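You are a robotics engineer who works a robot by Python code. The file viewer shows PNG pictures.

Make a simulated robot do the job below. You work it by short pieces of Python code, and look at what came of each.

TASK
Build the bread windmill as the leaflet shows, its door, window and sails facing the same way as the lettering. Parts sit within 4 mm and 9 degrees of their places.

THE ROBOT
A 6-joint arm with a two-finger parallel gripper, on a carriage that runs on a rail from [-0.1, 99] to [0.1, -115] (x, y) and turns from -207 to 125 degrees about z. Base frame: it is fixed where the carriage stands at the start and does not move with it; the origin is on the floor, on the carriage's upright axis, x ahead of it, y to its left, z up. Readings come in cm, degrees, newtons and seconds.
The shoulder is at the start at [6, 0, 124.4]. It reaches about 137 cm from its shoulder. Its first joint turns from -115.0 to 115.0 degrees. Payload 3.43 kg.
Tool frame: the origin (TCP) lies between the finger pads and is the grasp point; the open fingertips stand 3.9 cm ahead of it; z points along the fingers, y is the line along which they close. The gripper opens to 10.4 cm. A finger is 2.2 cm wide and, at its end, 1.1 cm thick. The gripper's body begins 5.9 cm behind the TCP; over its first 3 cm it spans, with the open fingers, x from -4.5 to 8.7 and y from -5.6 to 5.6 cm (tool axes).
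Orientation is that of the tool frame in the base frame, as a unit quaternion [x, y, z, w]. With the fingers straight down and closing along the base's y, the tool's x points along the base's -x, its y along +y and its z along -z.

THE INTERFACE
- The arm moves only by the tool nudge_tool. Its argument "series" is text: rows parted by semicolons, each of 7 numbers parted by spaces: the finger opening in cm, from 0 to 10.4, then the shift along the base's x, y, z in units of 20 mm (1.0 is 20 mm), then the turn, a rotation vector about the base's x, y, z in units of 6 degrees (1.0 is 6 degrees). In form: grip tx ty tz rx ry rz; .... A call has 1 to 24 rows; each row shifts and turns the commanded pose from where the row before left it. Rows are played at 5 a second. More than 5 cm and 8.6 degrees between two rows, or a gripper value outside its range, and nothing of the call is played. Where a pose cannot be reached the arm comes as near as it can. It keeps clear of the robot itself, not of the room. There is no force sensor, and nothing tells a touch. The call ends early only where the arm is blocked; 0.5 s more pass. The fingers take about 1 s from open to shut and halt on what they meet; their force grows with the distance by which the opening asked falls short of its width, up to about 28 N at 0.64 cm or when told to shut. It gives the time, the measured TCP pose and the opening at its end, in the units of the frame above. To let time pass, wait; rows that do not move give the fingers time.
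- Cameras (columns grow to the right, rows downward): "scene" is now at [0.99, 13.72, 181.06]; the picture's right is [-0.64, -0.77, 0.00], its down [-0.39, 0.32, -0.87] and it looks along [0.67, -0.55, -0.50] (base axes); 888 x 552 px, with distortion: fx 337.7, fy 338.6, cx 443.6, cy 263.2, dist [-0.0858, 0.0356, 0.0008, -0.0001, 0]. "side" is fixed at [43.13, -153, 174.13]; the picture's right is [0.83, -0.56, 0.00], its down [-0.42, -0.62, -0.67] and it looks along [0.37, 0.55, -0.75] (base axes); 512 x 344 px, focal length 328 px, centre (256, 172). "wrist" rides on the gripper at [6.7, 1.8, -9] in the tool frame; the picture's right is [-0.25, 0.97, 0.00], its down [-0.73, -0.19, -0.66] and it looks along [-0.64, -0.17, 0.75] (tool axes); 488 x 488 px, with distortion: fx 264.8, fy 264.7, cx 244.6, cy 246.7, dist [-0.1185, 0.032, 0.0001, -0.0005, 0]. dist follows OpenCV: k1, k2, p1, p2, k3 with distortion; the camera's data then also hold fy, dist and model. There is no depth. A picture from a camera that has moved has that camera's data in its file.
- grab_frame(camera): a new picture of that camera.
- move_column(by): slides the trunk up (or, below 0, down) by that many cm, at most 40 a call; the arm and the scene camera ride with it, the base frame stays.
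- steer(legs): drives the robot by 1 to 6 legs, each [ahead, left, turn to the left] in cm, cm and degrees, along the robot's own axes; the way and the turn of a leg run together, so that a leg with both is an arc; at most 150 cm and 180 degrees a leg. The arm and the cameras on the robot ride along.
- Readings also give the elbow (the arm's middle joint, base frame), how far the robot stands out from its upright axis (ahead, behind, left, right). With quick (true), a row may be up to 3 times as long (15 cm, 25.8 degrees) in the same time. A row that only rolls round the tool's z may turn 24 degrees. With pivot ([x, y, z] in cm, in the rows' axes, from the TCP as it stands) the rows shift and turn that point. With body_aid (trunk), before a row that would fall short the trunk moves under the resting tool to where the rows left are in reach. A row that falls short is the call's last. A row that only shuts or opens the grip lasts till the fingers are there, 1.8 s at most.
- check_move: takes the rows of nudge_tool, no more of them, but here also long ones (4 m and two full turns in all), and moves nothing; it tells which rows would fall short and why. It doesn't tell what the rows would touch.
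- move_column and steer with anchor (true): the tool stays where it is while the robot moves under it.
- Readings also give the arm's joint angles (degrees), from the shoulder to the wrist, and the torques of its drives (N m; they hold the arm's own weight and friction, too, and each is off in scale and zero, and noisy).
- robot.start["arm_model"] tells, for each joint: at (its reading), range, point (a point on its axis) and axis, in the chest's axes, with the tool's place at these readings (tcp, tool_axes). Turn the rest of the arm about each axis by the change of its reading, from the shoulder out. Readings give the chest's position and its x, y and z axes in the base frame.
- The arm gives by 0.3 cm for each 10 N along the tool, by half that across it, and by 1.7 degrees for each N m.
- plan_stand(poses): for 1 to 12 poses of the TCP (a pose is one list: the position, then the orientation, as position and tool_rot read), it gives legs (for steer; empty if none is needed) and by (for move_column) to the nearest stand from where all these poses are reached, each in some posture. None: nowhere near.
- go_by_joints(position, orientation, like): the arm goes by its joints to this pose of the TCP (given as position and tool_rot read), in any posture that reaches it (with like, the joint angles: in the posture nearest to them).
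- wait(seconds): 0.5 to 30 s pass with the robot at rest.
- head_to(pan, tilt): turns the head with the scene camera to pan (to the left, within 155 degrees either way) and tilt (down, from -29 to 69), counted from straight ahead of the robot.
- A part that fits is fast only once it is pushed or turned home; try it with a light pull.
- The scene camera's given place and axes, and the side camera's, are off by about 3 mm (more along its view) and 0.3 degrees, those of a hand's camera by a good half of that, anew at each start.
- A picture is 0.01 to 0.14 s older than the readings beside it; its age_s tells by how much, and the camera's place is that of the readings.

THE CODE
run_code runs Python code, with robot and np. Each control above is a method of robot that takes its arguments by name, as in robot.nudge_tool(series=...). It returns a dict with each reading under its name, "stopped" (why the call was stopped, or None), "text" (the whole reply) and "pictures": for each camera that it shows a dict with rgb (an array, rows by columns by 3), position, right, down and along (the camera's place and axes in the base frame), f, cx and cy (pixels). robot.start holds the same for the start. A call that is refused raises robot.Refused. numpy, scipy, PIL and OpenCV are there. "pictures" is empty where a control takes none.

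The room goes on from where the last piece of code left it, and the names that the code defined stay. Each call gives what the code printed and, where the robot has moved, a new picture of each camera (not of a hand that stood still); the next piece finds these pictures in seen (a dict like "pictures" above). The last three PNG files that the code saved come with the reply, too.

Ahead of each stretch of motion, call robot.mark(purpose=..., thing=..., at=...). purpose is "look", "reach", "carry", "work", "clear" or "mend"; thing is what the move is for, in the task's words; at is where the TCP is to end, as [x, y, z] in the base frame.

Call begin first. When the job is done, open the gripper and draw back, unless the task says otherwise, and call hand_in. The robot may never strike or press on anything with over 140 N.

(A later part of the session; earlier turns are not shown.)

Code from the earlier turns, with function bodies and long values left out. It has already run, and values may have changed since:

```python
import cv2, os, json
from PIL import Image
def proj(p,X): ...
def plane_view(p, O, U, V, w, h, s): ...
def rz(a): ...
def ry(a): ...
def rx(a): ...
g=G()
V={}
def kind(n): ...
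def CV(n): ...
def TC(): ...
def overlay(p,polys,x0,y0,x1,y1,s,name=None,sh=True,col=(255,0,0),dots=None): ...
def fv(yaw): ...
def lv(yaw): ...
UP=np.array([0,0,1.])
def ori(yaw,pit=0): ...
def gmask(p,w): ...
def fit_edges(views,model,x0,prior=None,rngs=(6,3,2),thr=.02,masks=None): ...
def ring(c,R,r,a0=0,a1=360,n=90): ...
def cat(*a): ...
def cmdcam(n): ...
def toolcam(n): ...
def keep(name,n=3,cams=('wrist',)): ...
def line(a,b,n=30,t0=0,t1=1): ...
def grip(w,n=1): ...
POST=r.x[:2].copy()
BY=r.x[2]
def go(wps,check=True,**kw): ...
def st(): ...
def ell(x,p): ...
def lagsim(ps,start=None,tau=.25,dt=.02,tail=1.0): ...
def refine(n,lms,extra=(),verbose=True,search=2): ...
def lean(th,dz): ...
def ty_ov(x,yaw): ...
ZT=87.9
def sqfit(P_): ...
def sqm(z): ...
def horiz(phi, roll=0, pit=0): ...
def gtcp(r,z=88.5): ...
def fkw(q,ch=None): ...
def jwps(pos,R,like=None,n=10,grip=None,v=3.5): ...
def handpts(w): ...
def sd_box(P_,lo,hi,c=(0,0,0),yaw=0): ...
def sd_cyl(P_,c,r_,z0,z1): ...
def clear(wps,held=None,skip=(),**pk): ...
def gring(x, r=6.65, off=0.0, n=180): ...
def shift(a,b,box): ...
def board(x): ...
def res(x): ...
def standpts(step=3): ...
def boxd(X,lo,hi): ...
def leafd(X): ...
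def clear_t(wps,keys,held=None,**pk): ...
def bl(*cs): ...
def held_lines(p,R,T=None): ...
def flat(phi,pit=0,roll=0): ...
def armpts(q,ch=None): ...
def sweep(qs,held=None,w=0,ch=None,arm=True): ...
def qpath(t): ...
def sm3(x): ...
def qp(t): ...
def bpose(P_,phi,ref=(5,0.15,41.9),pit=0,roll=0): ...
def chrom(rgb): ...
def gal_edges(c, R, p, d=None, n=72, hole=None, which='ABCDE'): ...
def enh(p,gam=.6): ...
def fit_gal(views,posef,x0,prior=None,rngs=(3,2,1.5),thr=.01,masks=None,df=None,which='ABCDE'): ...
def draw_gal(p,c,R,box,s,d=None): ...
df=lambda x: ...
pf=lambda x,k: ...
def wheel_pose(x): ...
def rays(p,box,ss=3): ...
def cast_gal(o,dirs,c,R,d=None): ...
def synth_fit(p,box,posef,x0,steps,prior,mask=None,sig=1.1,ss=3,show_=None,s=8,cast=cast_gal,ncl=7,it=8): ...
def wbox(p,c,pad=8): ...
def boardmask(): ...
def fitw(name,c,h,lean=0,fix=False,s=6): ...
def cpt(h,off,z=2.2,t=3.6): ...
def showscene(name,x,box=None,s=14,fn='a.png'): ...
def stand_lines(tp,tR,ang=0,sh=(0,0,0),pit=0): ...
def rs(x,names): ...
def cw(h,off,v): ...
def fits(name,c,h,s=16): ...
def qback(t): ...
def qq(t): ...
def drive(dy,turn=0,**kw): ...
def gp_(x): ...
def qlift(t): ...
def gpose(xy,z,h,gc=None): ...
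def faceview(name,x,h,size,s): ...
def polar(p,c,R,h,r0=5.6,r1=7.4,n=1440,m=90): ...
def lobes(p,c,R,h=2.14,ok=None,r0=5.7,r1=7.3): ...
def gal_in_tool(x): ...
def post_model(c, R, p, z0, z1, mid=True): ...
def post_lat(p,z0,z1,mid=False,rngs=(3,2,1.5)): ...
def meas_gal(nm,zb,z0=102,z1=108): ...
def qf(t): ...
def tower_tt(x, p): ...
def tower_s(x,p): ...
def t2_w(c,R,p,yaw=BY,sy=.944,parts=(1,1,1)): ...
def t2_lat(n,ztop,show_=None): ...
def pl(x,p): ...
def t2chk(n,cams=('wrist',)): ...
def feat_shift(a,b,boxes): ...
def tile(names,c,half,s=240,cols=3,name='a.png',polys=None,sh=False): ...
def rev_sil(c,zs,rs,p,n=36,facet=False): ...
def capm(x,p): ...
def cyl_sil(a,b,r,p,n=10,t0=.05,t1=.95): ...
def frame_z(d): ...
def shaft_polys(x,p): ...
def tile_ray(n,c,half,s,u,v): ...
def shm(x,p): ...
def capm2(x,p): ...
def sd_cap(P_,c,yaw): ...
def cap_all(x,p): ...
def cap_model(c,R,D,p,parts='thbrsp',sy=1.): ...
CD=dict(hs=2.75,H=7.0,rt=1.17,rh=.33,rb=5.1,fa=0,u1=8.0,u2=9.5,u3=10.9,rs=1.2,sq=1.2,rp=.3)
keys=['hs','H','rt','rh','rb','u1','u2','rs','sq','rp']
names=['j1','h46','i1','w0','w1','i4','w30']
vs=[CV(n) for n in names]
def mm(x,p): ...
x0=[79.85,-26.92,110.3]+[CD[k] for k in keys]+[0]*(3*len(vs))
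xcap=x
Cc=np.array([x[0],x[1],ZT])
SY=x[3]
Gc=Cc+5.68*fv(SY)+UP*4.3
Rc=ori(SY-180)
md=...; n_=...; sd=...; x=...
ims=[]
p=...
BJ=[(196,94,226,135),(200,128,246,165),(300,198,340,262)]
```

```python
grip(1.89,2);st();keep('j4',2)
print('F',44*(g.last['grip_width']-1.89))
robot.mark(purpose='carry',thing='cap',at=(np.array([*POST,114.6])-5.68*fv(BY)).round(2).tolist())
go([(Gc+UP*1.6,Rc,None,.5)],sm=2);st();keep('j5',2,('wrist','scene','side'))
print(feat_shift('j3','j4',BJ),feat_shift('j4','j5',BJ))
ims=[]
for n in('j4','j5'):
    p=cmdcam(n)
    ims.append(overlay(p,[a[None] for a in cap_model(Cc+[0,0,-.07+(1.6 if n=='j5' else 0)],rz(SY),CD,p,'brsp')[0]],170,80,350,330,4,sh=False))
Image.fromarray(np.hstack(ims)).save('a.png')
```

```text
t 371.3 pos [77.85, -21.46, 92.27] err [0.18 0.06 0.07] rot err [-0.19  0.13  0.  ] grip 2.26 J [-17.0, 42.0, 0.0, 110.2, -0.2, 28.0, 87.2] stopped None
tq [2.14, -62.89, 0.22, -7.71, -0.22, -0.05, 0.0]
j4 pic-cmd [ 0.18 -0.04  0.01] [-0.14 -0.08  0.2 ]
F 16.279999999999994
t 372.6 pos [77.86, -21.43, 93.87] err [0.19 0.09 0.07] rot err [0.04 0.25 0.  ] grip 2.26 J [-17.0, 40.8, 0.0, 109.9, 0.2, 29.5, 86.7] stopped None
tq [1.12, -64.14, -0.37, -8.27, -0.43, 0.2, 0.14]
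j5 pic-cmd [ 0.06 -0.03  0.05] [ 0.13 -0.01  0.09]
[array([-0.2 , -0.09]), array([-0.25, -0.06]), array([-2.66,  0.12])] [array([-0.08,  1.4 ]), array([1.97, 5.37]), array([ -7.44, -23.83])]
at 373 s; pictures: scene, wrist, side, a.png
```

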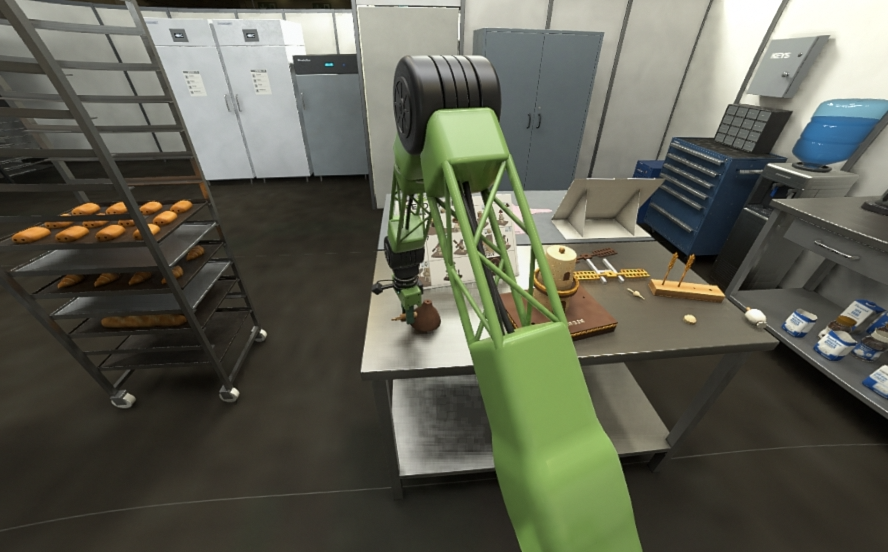

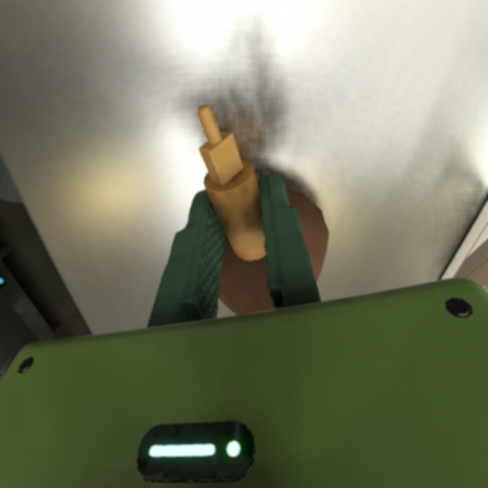

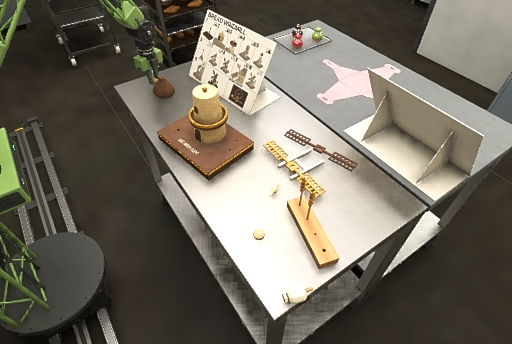

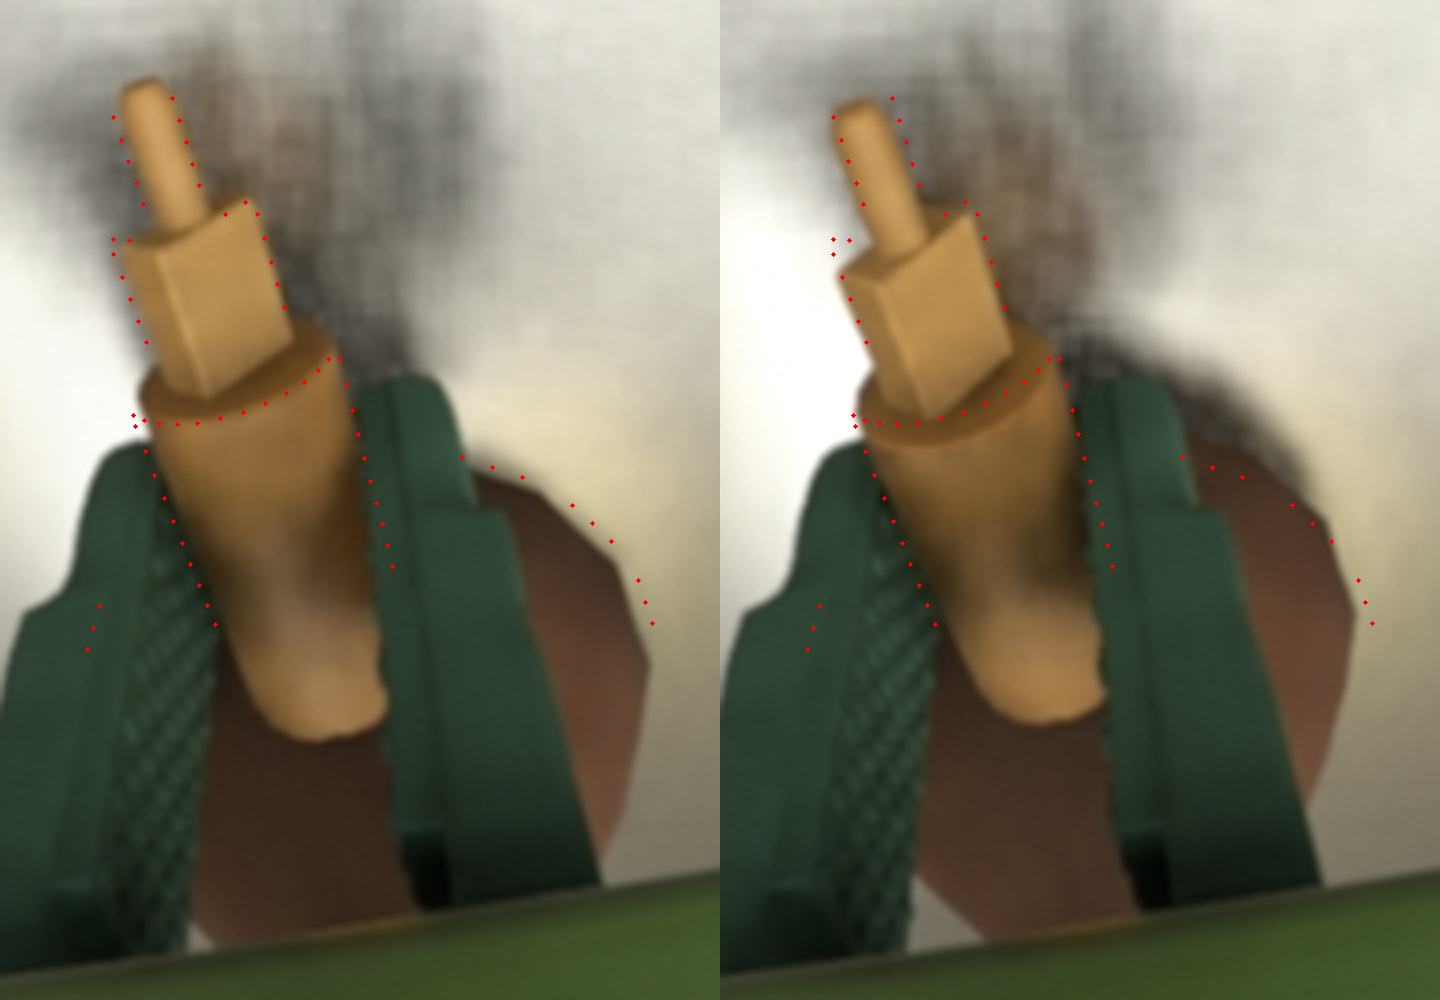

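```python
RCT=np.diag([1.,-1,-1])   # cap axes in the tool frame when upright
def cap_tool(x):
    # x: shaft point at tool x=0 -> (u of that point, y, z), droop, yaw, roll, sy
    R=RCT@rz(x[4])@ry(-x[3])@rx(x[5]);c=np.array([0,x[1],x[2]])-R@np.array([x[0],0,CD['hs']]);return c,R
def cap_t(x,p):
    c,R=cap_tool(x);P_,T_=cap_model(c,R,CD,p,'brsp',x[6])
    # the visible end faces
    A=R@np.diag([1,x[6],1]);F=frame_z(np.array([1.,0,0]));s=UP*CD['hs']
    h=CD['sq']/np.sqrt(2)
    e=cat(line(s+[CD['u1'],0,h],s+[CD['u1'],h,0],4,.15,.85),line(s+[CD['u1'],0,h],s+[CD['u1'],-h,0],4,.15,.85))
    return np.vstack([P_,c+e[0]@A.T]),np.vstack([T_,e[1]@A.T])
def capfit(n,x0,show_=None,prior=(1,.3,.5,10,1,3,.1)):
    p=toolcam(n);m=gmask(None,V[n]['w'])
    x,sd,n_,md=fit_edges([p],cap_t,x0,prior=list(prior),rngs=(5,3,2,1.5),masks=[m])
    print(n,x.round(3),sd.round(2),n_,round(md,2),'sy %.3f'%x[6])
    im=overlay(p,[a[None] for a in cap_t(x,p)[0]],170,80,350,330,4,show_,sh=False);return x,im
x4,a=capfit('j4',[5.68,0,1.45,0,0,0,.97]);x5,b=capfit('j5',[5.68,0,1.45,8,0,0,.97])
Image.fromarray(np.hstack([a,b])).save('a.png')
c,R=cap_tool(x5);print('far rim z',(g.mpos+g.mR@(c+R@[-5,0,0]))[2])
c,R=cap_tool(x4);print('far rim z before',(V['j4']['tcp']+g.mR@(c+R@[-5,0,0]))[2])
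```

```text
j4 [ 5.72 -0.08  1.36 -3.18  0.15  8.71  1.08] [0.02 0.03 0.06 0.51 0.35 0.95 0.01] 28 0.13 sy 1.084
j5 [5.63 0.03 1.49 7.88 0.13 1.46 0.96] [0.03 0.02 0.06 0.5  0.33 0.81 0.01] 34 0.12 sy 0.956
far rim z 88.01386314804152
far rim z before 88.6106990851396
at 373 s; pictures: a.png
```

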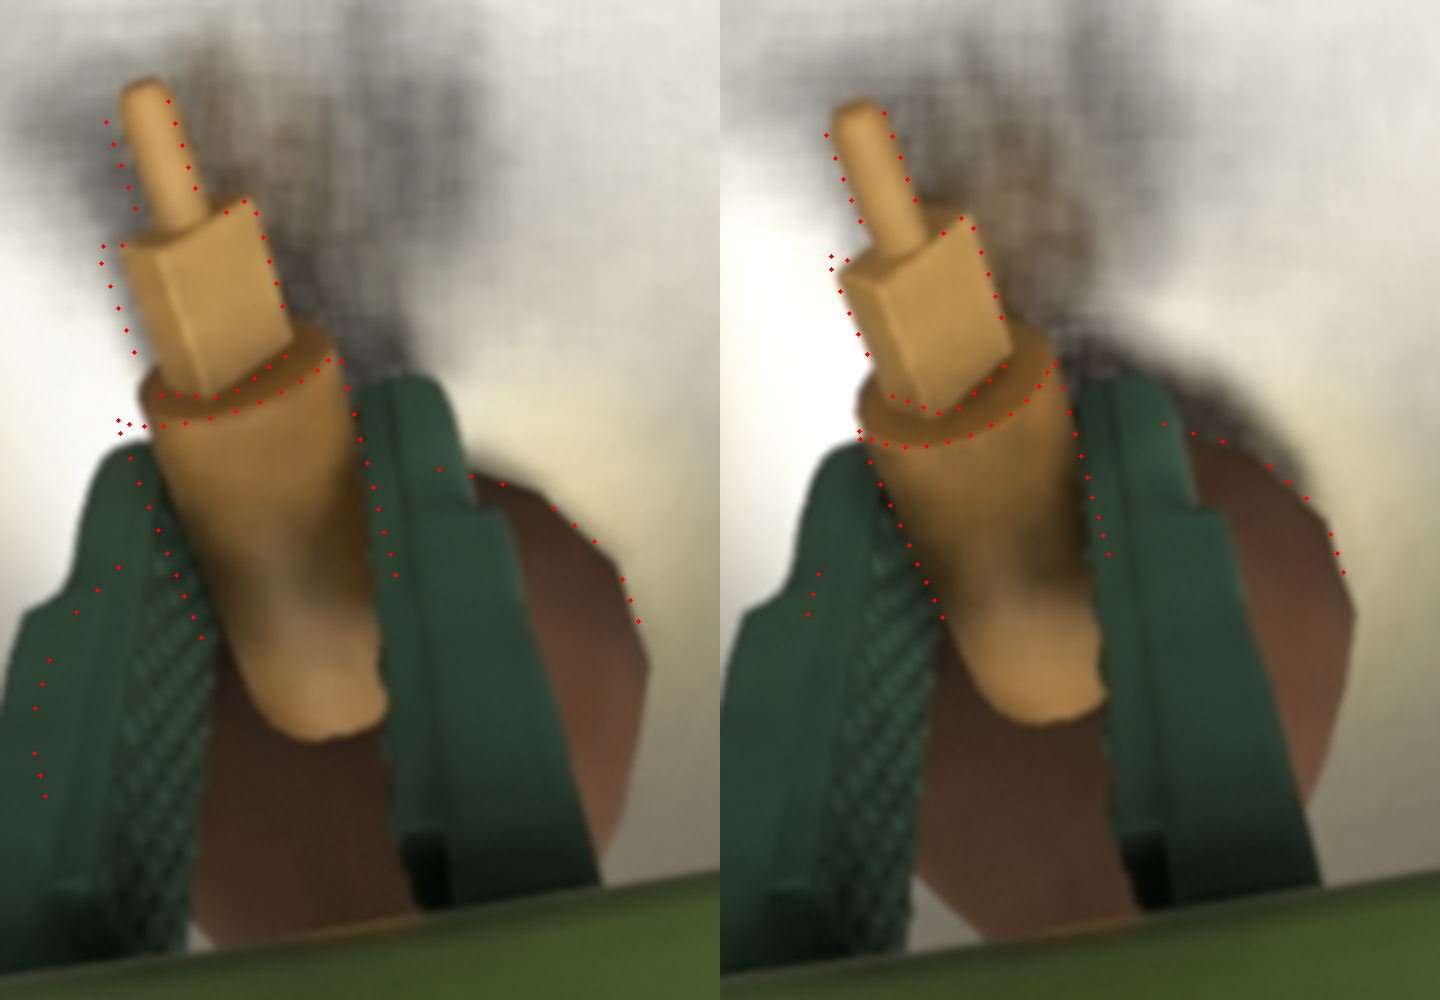

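```python
go([(Gc+UP*3.1,Rc,None,.5)],sm=2);st();keep('j6',2,('wrist','scene','side'))
x6,b=capfit('j6',[5.63,0,1.45,11,0,0,.96],'a.png',prior=(.3,.05,.2,10,.5,1,.02))
c,R=cap_tool(x6);print('far rim z',(g.mpos+g.mR@(c+R@[-5,0,0]))[2])
tile(['j3_scene','j5_scene','j6_scene'],np.array([79,-25,92.5]),8,s=400,cols=3,name='b.png')
```

```text
t 373.9 pos [77.76, -21.5, 95.22] err [ 0.09  0.02 -0.08] rot err [0.04 0.25 0.  ] grip 2.26 J [-17.0, 39.9, 0.0, 109.6, 0.3, 30.8, 86.7] stopped None
tq [1.88, -64.06, -0.21, -7.7, -0.42, -0.04, 0.13]
j6 pic-cmd [ 0.07 -0.01 -0.04] [0.2  0.03 0.03]
j6 [ 5.55  0.01  1.46 15.74 -0.55  0.58  0.95] [0.07 0.02 0.07 0.57 0.46 0.94 0.01] 27 0.14 sy 0.955
far rim z 88.07739843069332
at 374 s; pictures: scene, wrist, side, a.png, b.png
```

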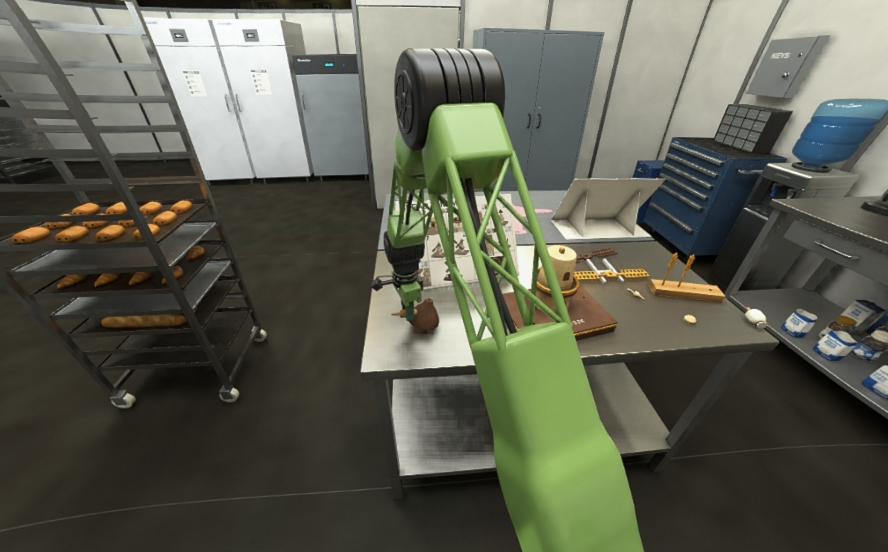

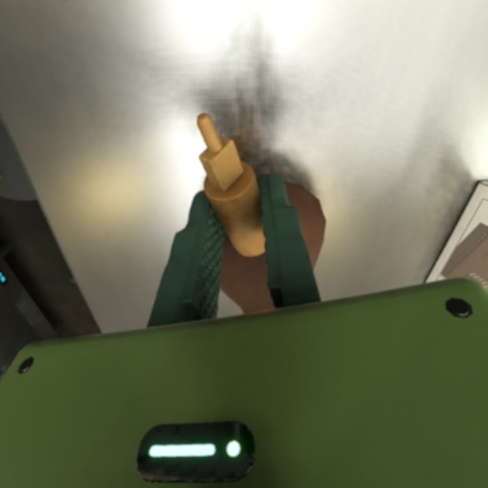

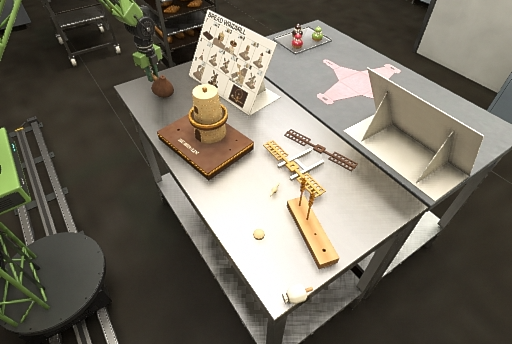

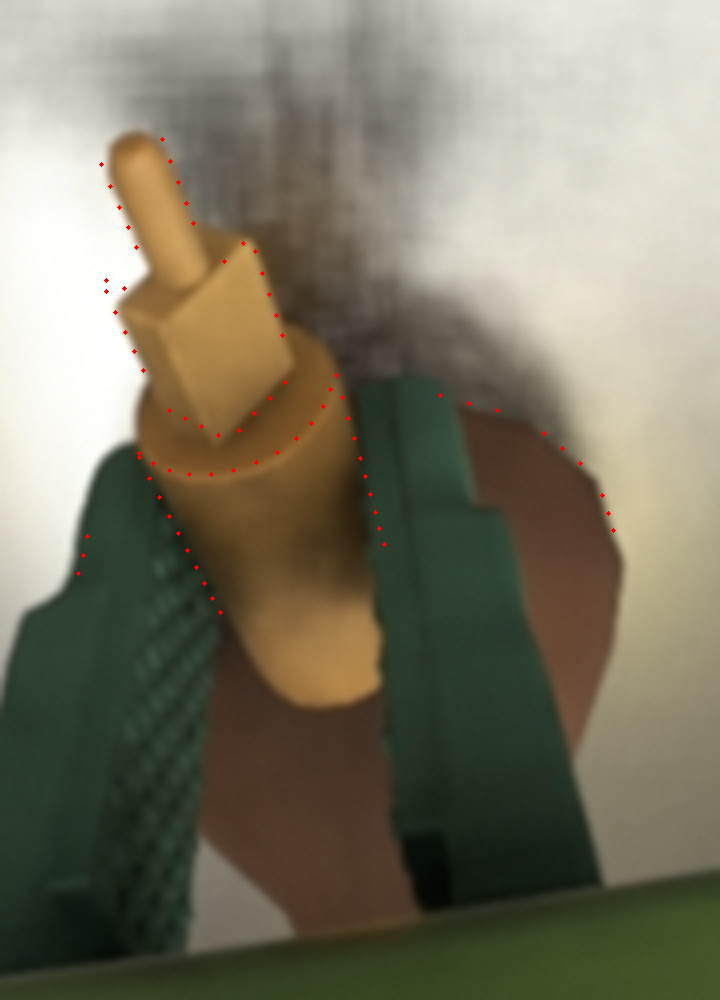

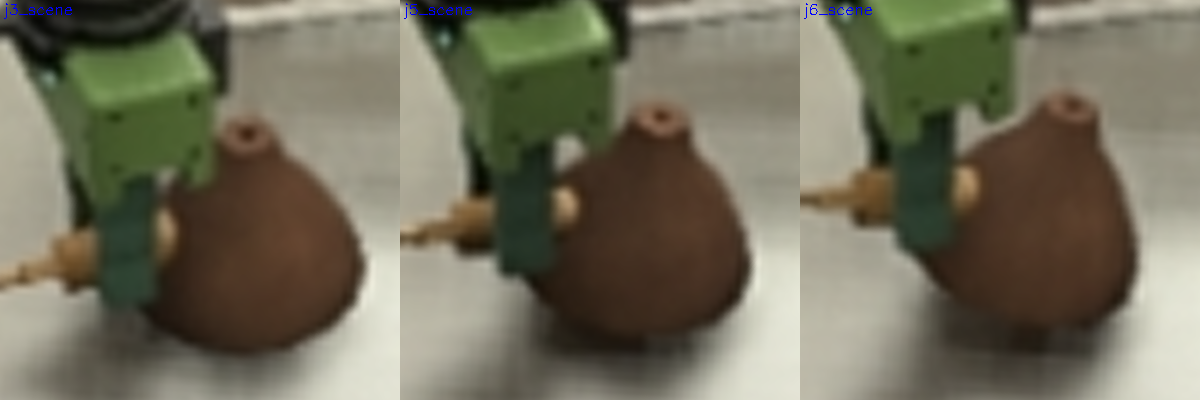

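```python
keep('j6',6,('wrist','scene','side'))
def fing_polys(pos,R,w):
    out=[]
    for s in(-1,1):
        for y in(0,1.1):
            out.append(pos+np.array([[-1.1,s*(w/2+y),-2],[-1.1,s*(w/2+y),3.9],[1.1,s*(w/2+y),3.9],[1.1,s*(w/2+y),-2]])@R.T)
    return out
c,R=cap_tool(x6);cw=g.mpos+g.mR@c;Rw=g.mR@R
rim=np.vstack([ring(cw,Rw,5.04,n=48)[0]]*2)[:49]
pol=fing_polys(g.mpos,g.mR,2.26)+[rim,np.vstack([ring(cw+Rw[:,2]*7.45,Rw,1.1,n=16)[0]]*2)[:17]]
tile(['j6_scene','j6_side'],np.array([79,-24,92.5]),7,s=600,cols=2,name='a.png',polys=pol)
tile(['j6_scene','j6_side'],np.array([79,-24,92.5]),7,s=600,cols=2,name='b.png')
p=toolcam('j6');im=enh(p['rgb']) if True else p['rgb']
p2=dict(p);p2['rgb']=(255*(p['rgb']/255.)**.55).astype(np.uint8)
a=overlay(p2,fing_polys(np.zeros(3),np.eye(3),2.26)+[np.vstack([ring(c,R,5.04,n=48)[0]]*2)[:49]],160,130,350,330,4,sh=False)
b=overlay(p2,[],160,130,350,330,4,sh=False);Image.fromarray(np.hstack([a,b])).save('c.png')
```

```text
j6 pic-cmd [ 0.07 -0.01 -0.04] [0.2  0.03 0.03]
Traceback (most recent call last):
  File "code203", line 13, in <module>
    p=toolcam('j6');im=enh(p['rgb']) if True else p['rgb']
                       ~~~^^^^^^^^^^
  File "code120", line 15, in enh
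    q=dict(p);q['rgb']=(255*(p['rgb']/255.)**gam).astype(np.uint8);return q
ValueError: dictionary update sequence element #0 has length 488; 2 is required
at 374 s; pictures: a.png, b.png
```

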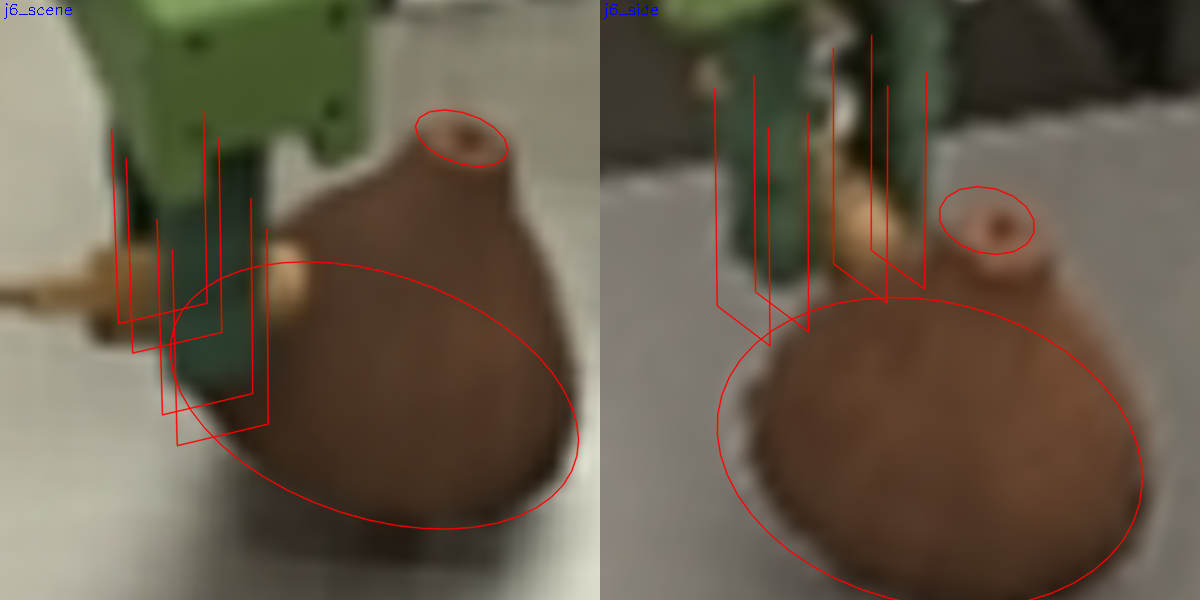

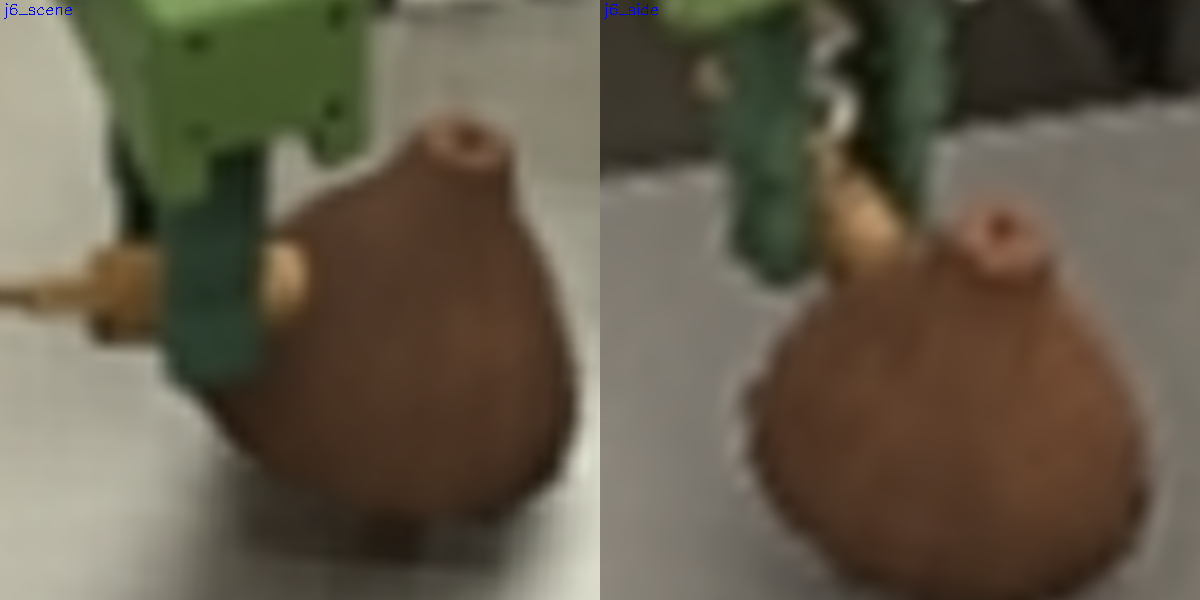

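```python
ims=[]
for n in('j6','j1','i11'):
    p2=enh(toolcam(n));w=V[n]['w']
    ims.append(overlay(p2,fing_polys(np.zeros(3),np.eye(3),w),100,120,400,330,3,sh=False))
Image.fromarray(np.vstack(ims)).save('a.png')
T=[]
for n in('j1_scene','j1_side','i10_scene','i10_side','i1_scene','i1_side'):
    q=V[n];tile([n],q['tcp'],8,s=400,cols=1,name='t.png',polys=fing_polys(q['tcp'],q['tR'],q['w']));T.append(np.array(Image.open('t.png')))
import os;os.remove('t.png')
Image.fromarray(np.vstack([np.hstack(T[0::2]),np.hstack(T[1::2])])).save('b.png')
```

```text
at 374 s; pictures: a.png, b.png
```

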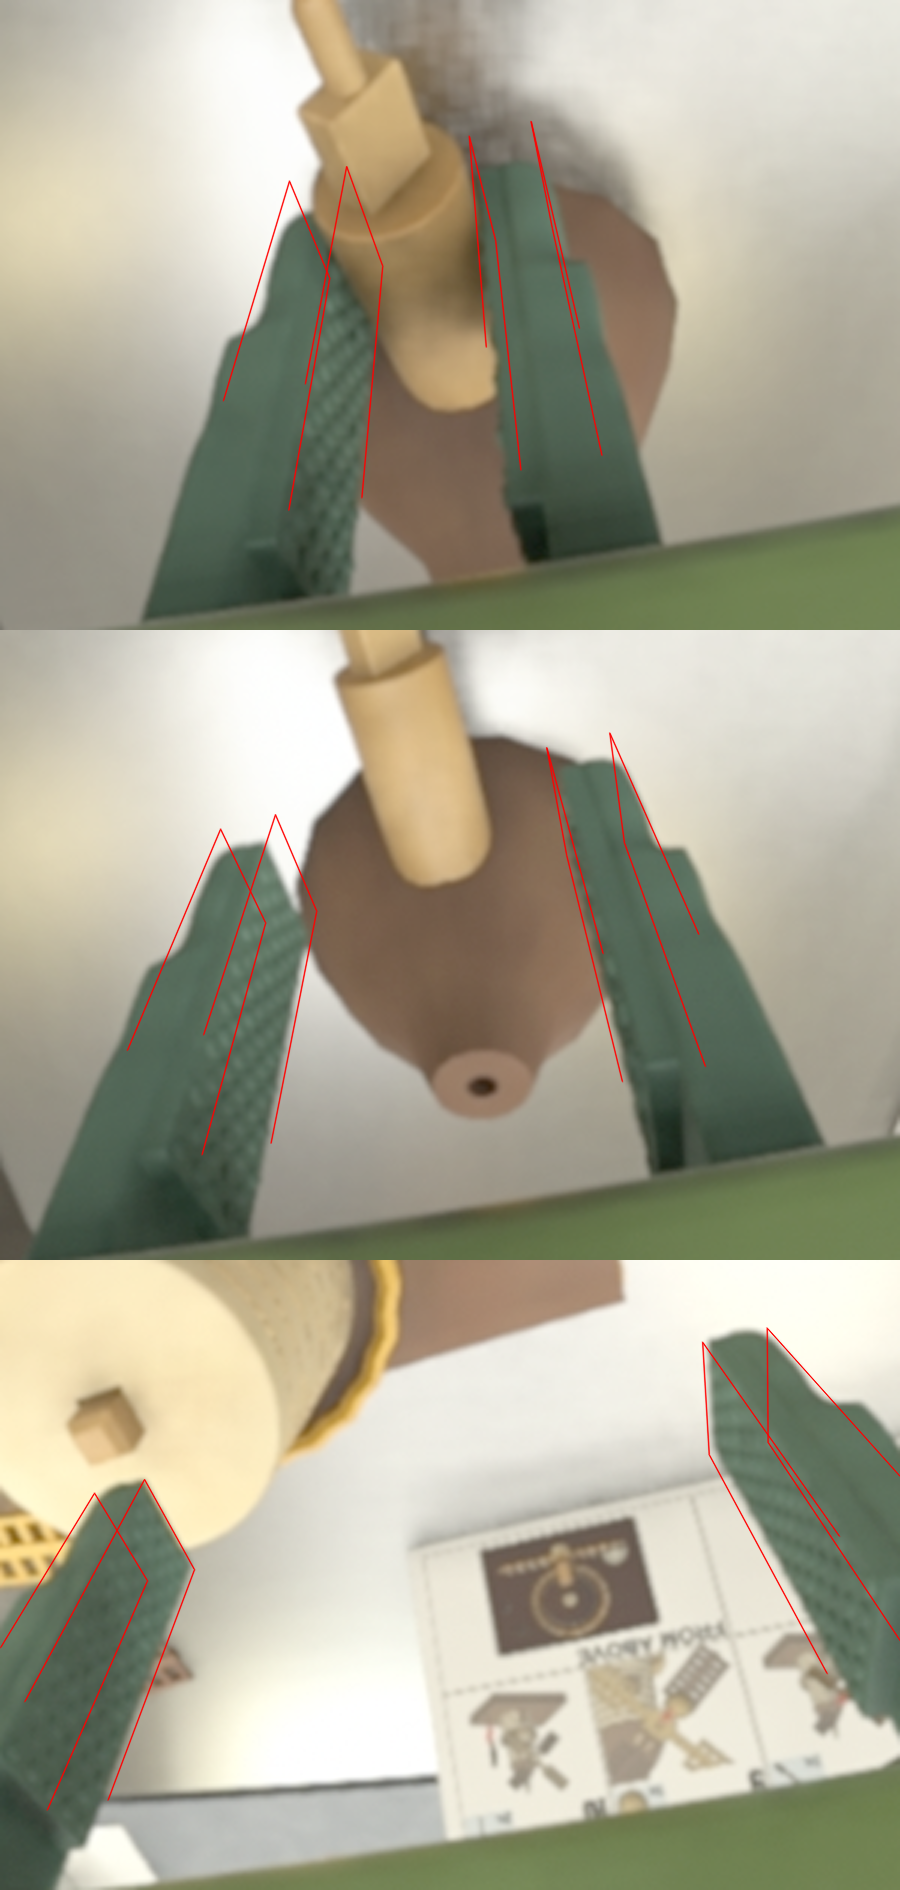

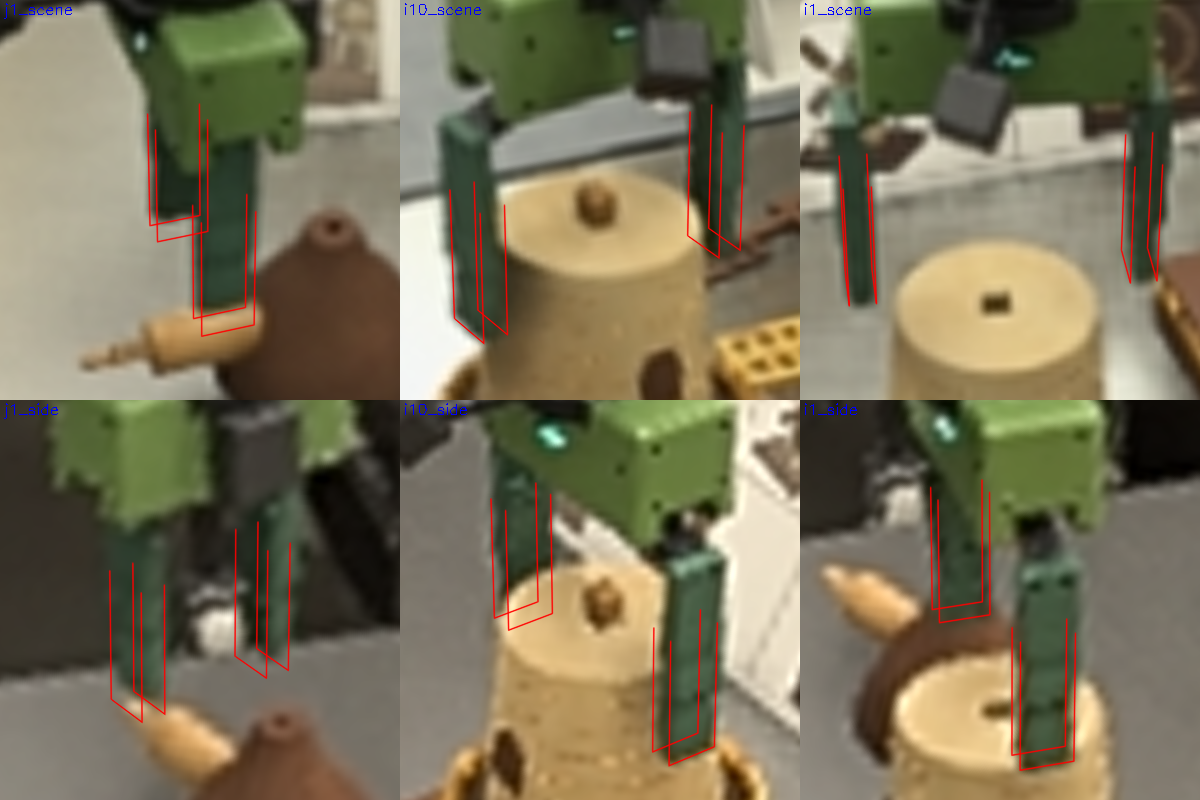

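```python
ws=sorted([(round(V[n].get('w',-1),2),n) for n in V if kind(n)=='wrist' and 'w' in V[n]]);print(ws)
T=[]
for n in ['i11','i4','j1','j2','j6']+[ws[0][1]]:
    p=enh(toolcam(n));w=V[n]['w']
    # view of the plane x=1.1: y to the right, z up
    for s in(-1,1):
        im=plane_view(p,[1.1,s*(w/2+.6)-1.6,4.6],[0,1,0],[0,0,-1],3.2,8,45).copy()
        for z in range(-3,5): r=int((4.6-z)*45);cv2.line(im,(0,r),(14,r),(255,0,0),1);cv2.putText(im,str(z),(16,r+4),0,.35,(255,0,0),1)
        c_=int((s*w/2-(s*(w/2+.6)-1.6))*45);cv2.line(im,(c_,0),(c_,20),(255,0,0),1);cv2.putText(im,'%.1f'%w,(50,350),0,.5,(255,255,0),1)
        T.append(im)
Image.fromarray(cv2.resize(np.vstack([np.hstack(T[0::2]),np.hstack(T[1::2])]),None,fx=1.6,fy=1.6,interpolation=cv2.INTER_CUBIC)).save('a.png')
```

```text
[(0.28, 'h9'), (0.32, 'h10'), (0.32, 'h11'), (0.32, 'h12'), (0.32, 'h13'), (0.32, 'h14'), (0.32, 'h15'), (0.32, 'h16'), (0.32, 'h17'), (0.32, 'h18'), (0.32, 'h19'), (0.32, 'h20'), (0.32, 'h21'), (0.32, 'h22'), (0.32, 'h23'), (0.32, 'h24'), (0.32, 'h25'), (0.32, 'h26'), (0.32, 'h27'), (0.32, 'h28'), (0.32, 'h29'), (0.32, 'h30'), (0.32, 'h32'), (0.41, 'g2'), (0.56, 'g8'), (0.56, 'g9'), (0.56, 'h1'), (2.1, 'h37'), (2.11, 'h38'), (2.11, 'h39'), (2.11, 'h40'), (2.11, 'h41'), (2.11, 'h42'), (2.11, 'h43'), (2.26, 'j4'), (2.26, 'j5'), (2.26, 'j6'), (2.31, 'j3'), (2.52, 'h2'), (2.9, 'h44'), (3.21, 'g1'), (3.3, 'h8'), (3.57, 'h35'), (3.68, 'g6'), (3.68, 'g7'), (3.76, 'h36'), (3.97, 'g5'), (4.62, 'j2'), (5.01, 'j1'), (6.03, 'g3'), (6.03, 'g4'), (7.01, 'h3'), (7.01, 'h4'), (7.01, 'h5'), (8.32, 'i8'), (8.33, 'i9'), (8.34, 'i6'), (8.34, 'i7'), (8.36, 'i3'), (8.41, 'i4'), (8.41, 'i5'), (8.67, 'i2'), (8.93, 'h6'), (9.32, 'w14'), (9.51, 'w13'), (9.53, 'w9'), (9.69, 'w11'), (9.77, 'w21'), (9.82, 'w17'),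 (9.82, 'w18'), (9.82, 'w19'), (9.82, 'w20'), (9.84, 'w22'), (9.87, 'w30'), (9.91, 'w10'), (10.0, 'h7'), (10.12, 'w32'), (10.12, 'w35'), (10.12, 'w36'), (10.15, 'w28'), (10.15, 'w33'), (10.15, 'w34'), (10.16, 'w37'), (10.21, 'w29'), (10.38, 'w7'), (10.38, 'w8'), (10.4, 'h45'), (10.4, 'h46'), (10.4, 'i1'), (10.4, 'i10'), (10.4, 'i11'), (10.4, 'w12'), (10.4, 'w15'), (10.4, 'w16'), (10.4, 'w38'), (10.41, 'w23'), (10.41, 'w24'), (10.41, 'w25'), (10.41, 'w26'), (10.41, 'w27'), (10.42, 'w31')]
at 374 s; pictures: a.png
```

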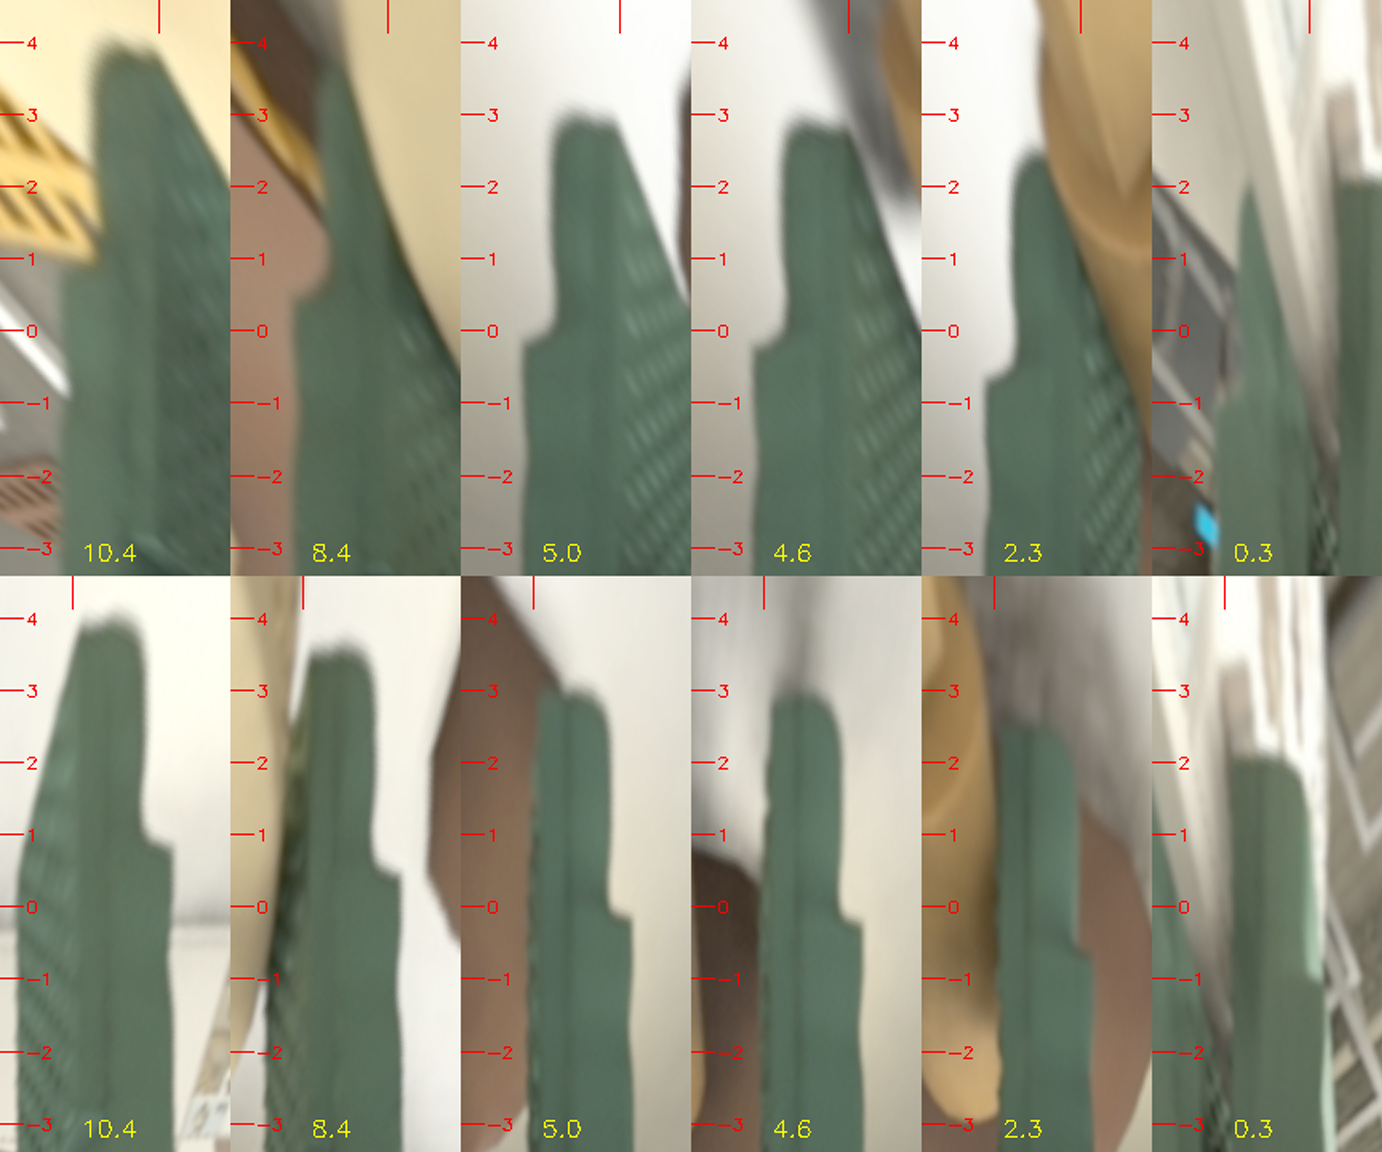

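```python
def tipz(w): return 2.0+.183*w
robot.mark(purpose='mend',thing='cap',at=[Gc[0].round(2),Gc[1].round(2),90.68])
go([(Gc+UP*1.0,Rc,None,.9),(Gc+UP*.03,Rc,None,.45)],sm=1.5)
grip(3.0,1);st();keep('j7',2)
p=cmdcam('j7');m=gmask(None,3.0)
x,sd,n_,md=fit_edges([p],lambda x,p:cap_model(np.array([x[0],x[1],ZT-.07+x[2]]),rz(x[3]),CD,p,'brsp',x[4]),[*Cc[:2],0,SY,1],prior=[1,1,.01,5,.1],rngs=(5,3,2),masks=[m]);print(x.round(2),sd.round(2),n_,md)
print('u of TCP',(g.pos[:2]-x[:2])@fv(x[3])[:2],'lat',(g.pos[:2]-x[:2])@lv(x[3])[:2]);x7=x
overlay(p,[a[None] for a in cap_model(np.array([x[0],x[1],ZT-.07]),rz(x[3]),CD,p,'brsp',x[4])[0]],170,80,350,330,4,'a.png',sh=False)
print(feat_shift('j2','j7',BJ[:2]))
```

```text
t 375.8 pos [77.84, -21.52, 92.31] err [0.17 0.   0.08] rot err [-0.25  0.04  0.07] grip 2.26 J [-17.0, 41.9, 0.0, 110.1, -0.4, 28.1, 87.3] stopped None
t 376.5 pos [77.81, -21.5, 92.11] err [ 0.14  0.02 -0.12] rot err [0.   0.   0.16] grip 2.99 J [-16.9, 42.0, 0.0, 110.2, 0.0, 27.8, 86.9] stopped None
tq [2.07, -63.2, 0.11, -8.09, -0.32, 0.02, -0.01]
j7 pic-cmd [ 0.15 -0.11 -0.16] [-0.02 -0.15  0.1 ]
[ 79.75 -26.83  -0.   110.83   1.  ] [0.03 0.01 0.01 0.2  0.01] 32 0.12335496626086859
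u of TCP 5.69778111107749 lat 0.055770938318980674
[array([ 0.72, -0.19]), array([0.67, 0.4 ])]
at 376 s; pictures: scene, wrist, side, a.png
```

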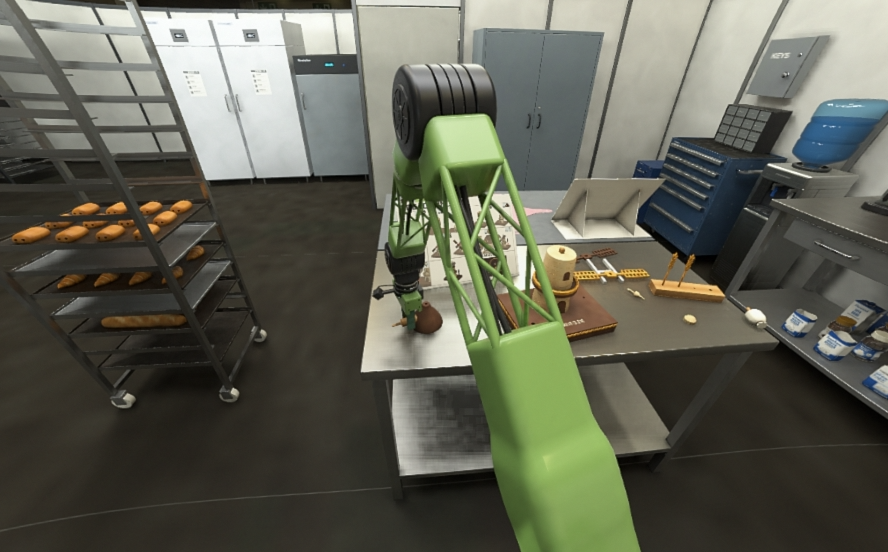

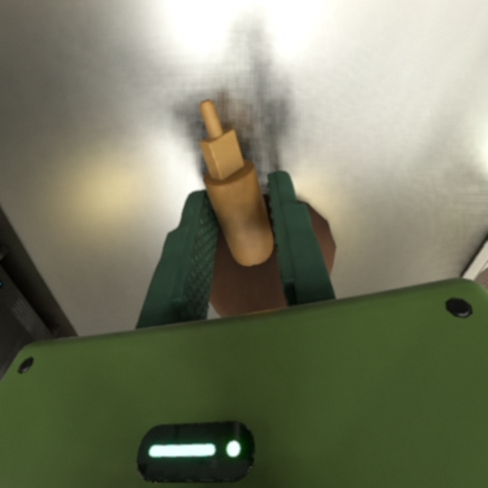

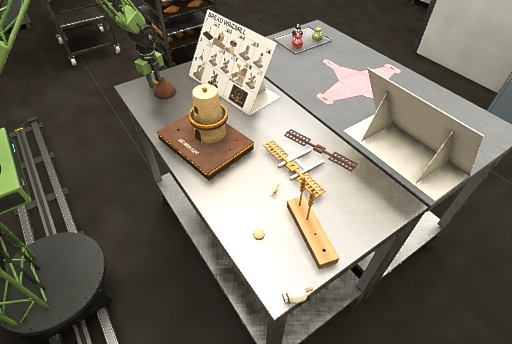

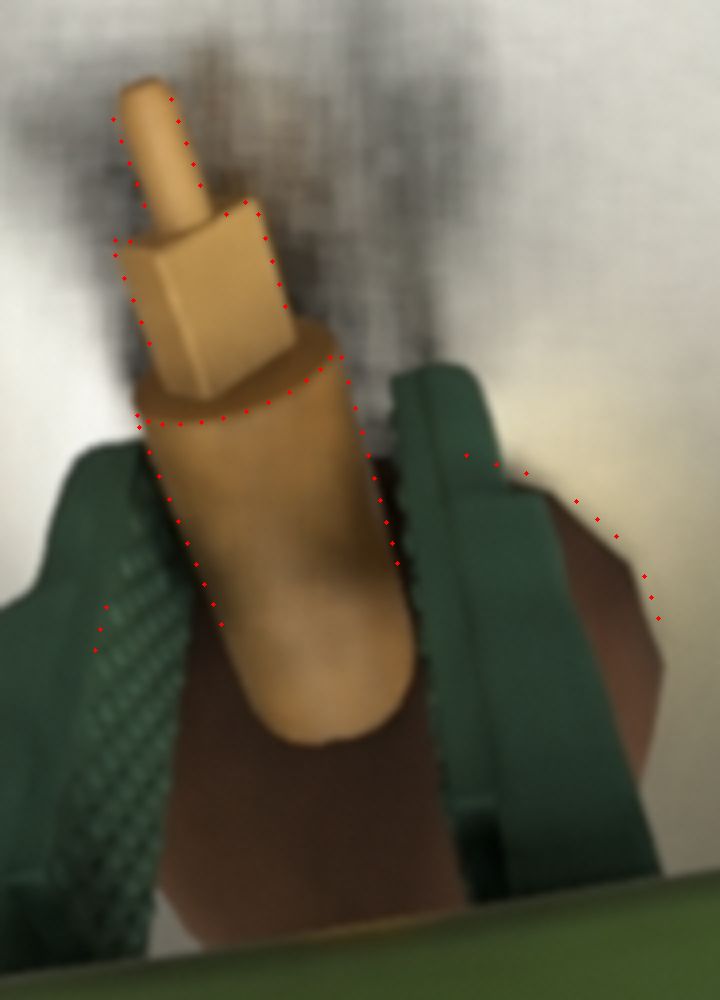

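```python
Gc2=np.r_[(Gc-.12*fv(SY))[:2],90.8]
go([(Gc2,Rc,3.0,.6)],sm=1);st();keep('j8',2)
grip(1.89,2);st();keep('j9',2)
robot.mark(purpose='carry',thing='cap',at=(np.array([*POST,113.2])-5.6*fv(BY)).round(2).tolist())
go([(Gc2+UP*2.2,Rc,None,.6)],sm=2);st();keep('j10',3,('wrist','scene','side'))
def gmask(p,w):
    q=TC();m=np.zeros((488,488),np.uint8);t=tipz(w)
    for s in(-1,1):
        P_=np.array([[x,s*(w/2+y),z] for x in(-1.1,1.1) for y,z in((0,t),(1.1,t),(1.5,t-3.1),(0,-4.5),(1.7,-4.5))])
        cv2.fillConvexPoly(m,cv2.convexHull(proj(q,P_).round().astype(np.int32)),1)
    cv2.fillPoly(m,[np.array([[0,370],[25,340],[244,314],[450,277],[488,282],[488,488],[0,488]])],1)
    return cv2.dilate(m,np.ones((5,5),np.uint8))>0
xa,a=capfit('j9',[5.6,0,0,0,0,0,.96],prior=(.5,.05,.2,.01,.5,.01,.02));xb,b=capfit('j10',[5.6,0,0,3,0,0,.96],prior=(.5,.05,.2,10,.5,1,.02))
Image.fromarray(np.hstack([a,b])).save('a.png')
c,R=cap_tool(xb);print('far rim z',(g.mpos+g.mR@(c+R@[-5,0,0]))[2])
```

```text
t 377.7 pos [77.84, -21.57, 90.73] err [ 0.13  0.07 -0.07] rot err [0.   0.   0.16] grip 2.99 J [-16.9, 43.0, 0.0, 110.5, 0.1, 26.5, 86.8] stopped None
tq [2.62, -61.34, -0.23, -6.26, -0.37, 0.3, 0.08]
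j8 pic-cmd [ 0.17  0.01 -0.07] [ 0.11 -0.1   0.17]
t 378.9 pos [77.96, -21.56, 90.68] err [ 0.25  0.08 -0.12] rot err [0.13 0.19 0.16] grip 2.23 J [-16.9, 43.1, 0.0, 110.4, 0.1, 26.6, 86.8] stopped None
tq [1.98, -65.81, -0.22, -6.77, -0.42, 0.11, 0.14]
j9 pic-cmd [ 0.13  0.09 -0.11] [ 0.07 -0.05  0.06]
t 380.5 pos [77.86, -21.66, 92.94] err [ 0.15 -0.02 -0.06] rot err [0.32 0.06 0.  ] grip 2.23 J [-16.8, 41.4, 0.0, 110.2, 0.6, 28.5, 86.3] stopped None
tq [2.0, -64.35, -0.2, -7.44, -0.33, 0.02, 0.11]
j10 pic-cmd [-0.06 -0.04  0.02] [0.32 0.05 0.07]
j9 [ 5.77 -0.01 -0.11 -0.   -0.45 -0.    0.96] [0.03 0.02 0.05 0.01 0.23 0.01 0.01] 30 0.23 sy 0.960
j10 [ 5.71 -0.03  0.27  6.52 -0.85 -0.01  0.97] [0.04 0.02 0.06 1.11 0.31 0.73 0.01] 34 0.14 sy 0.966
far rim z 88.50483544252872
at 380 s; pictures: scene, wrist, side, a.png
```

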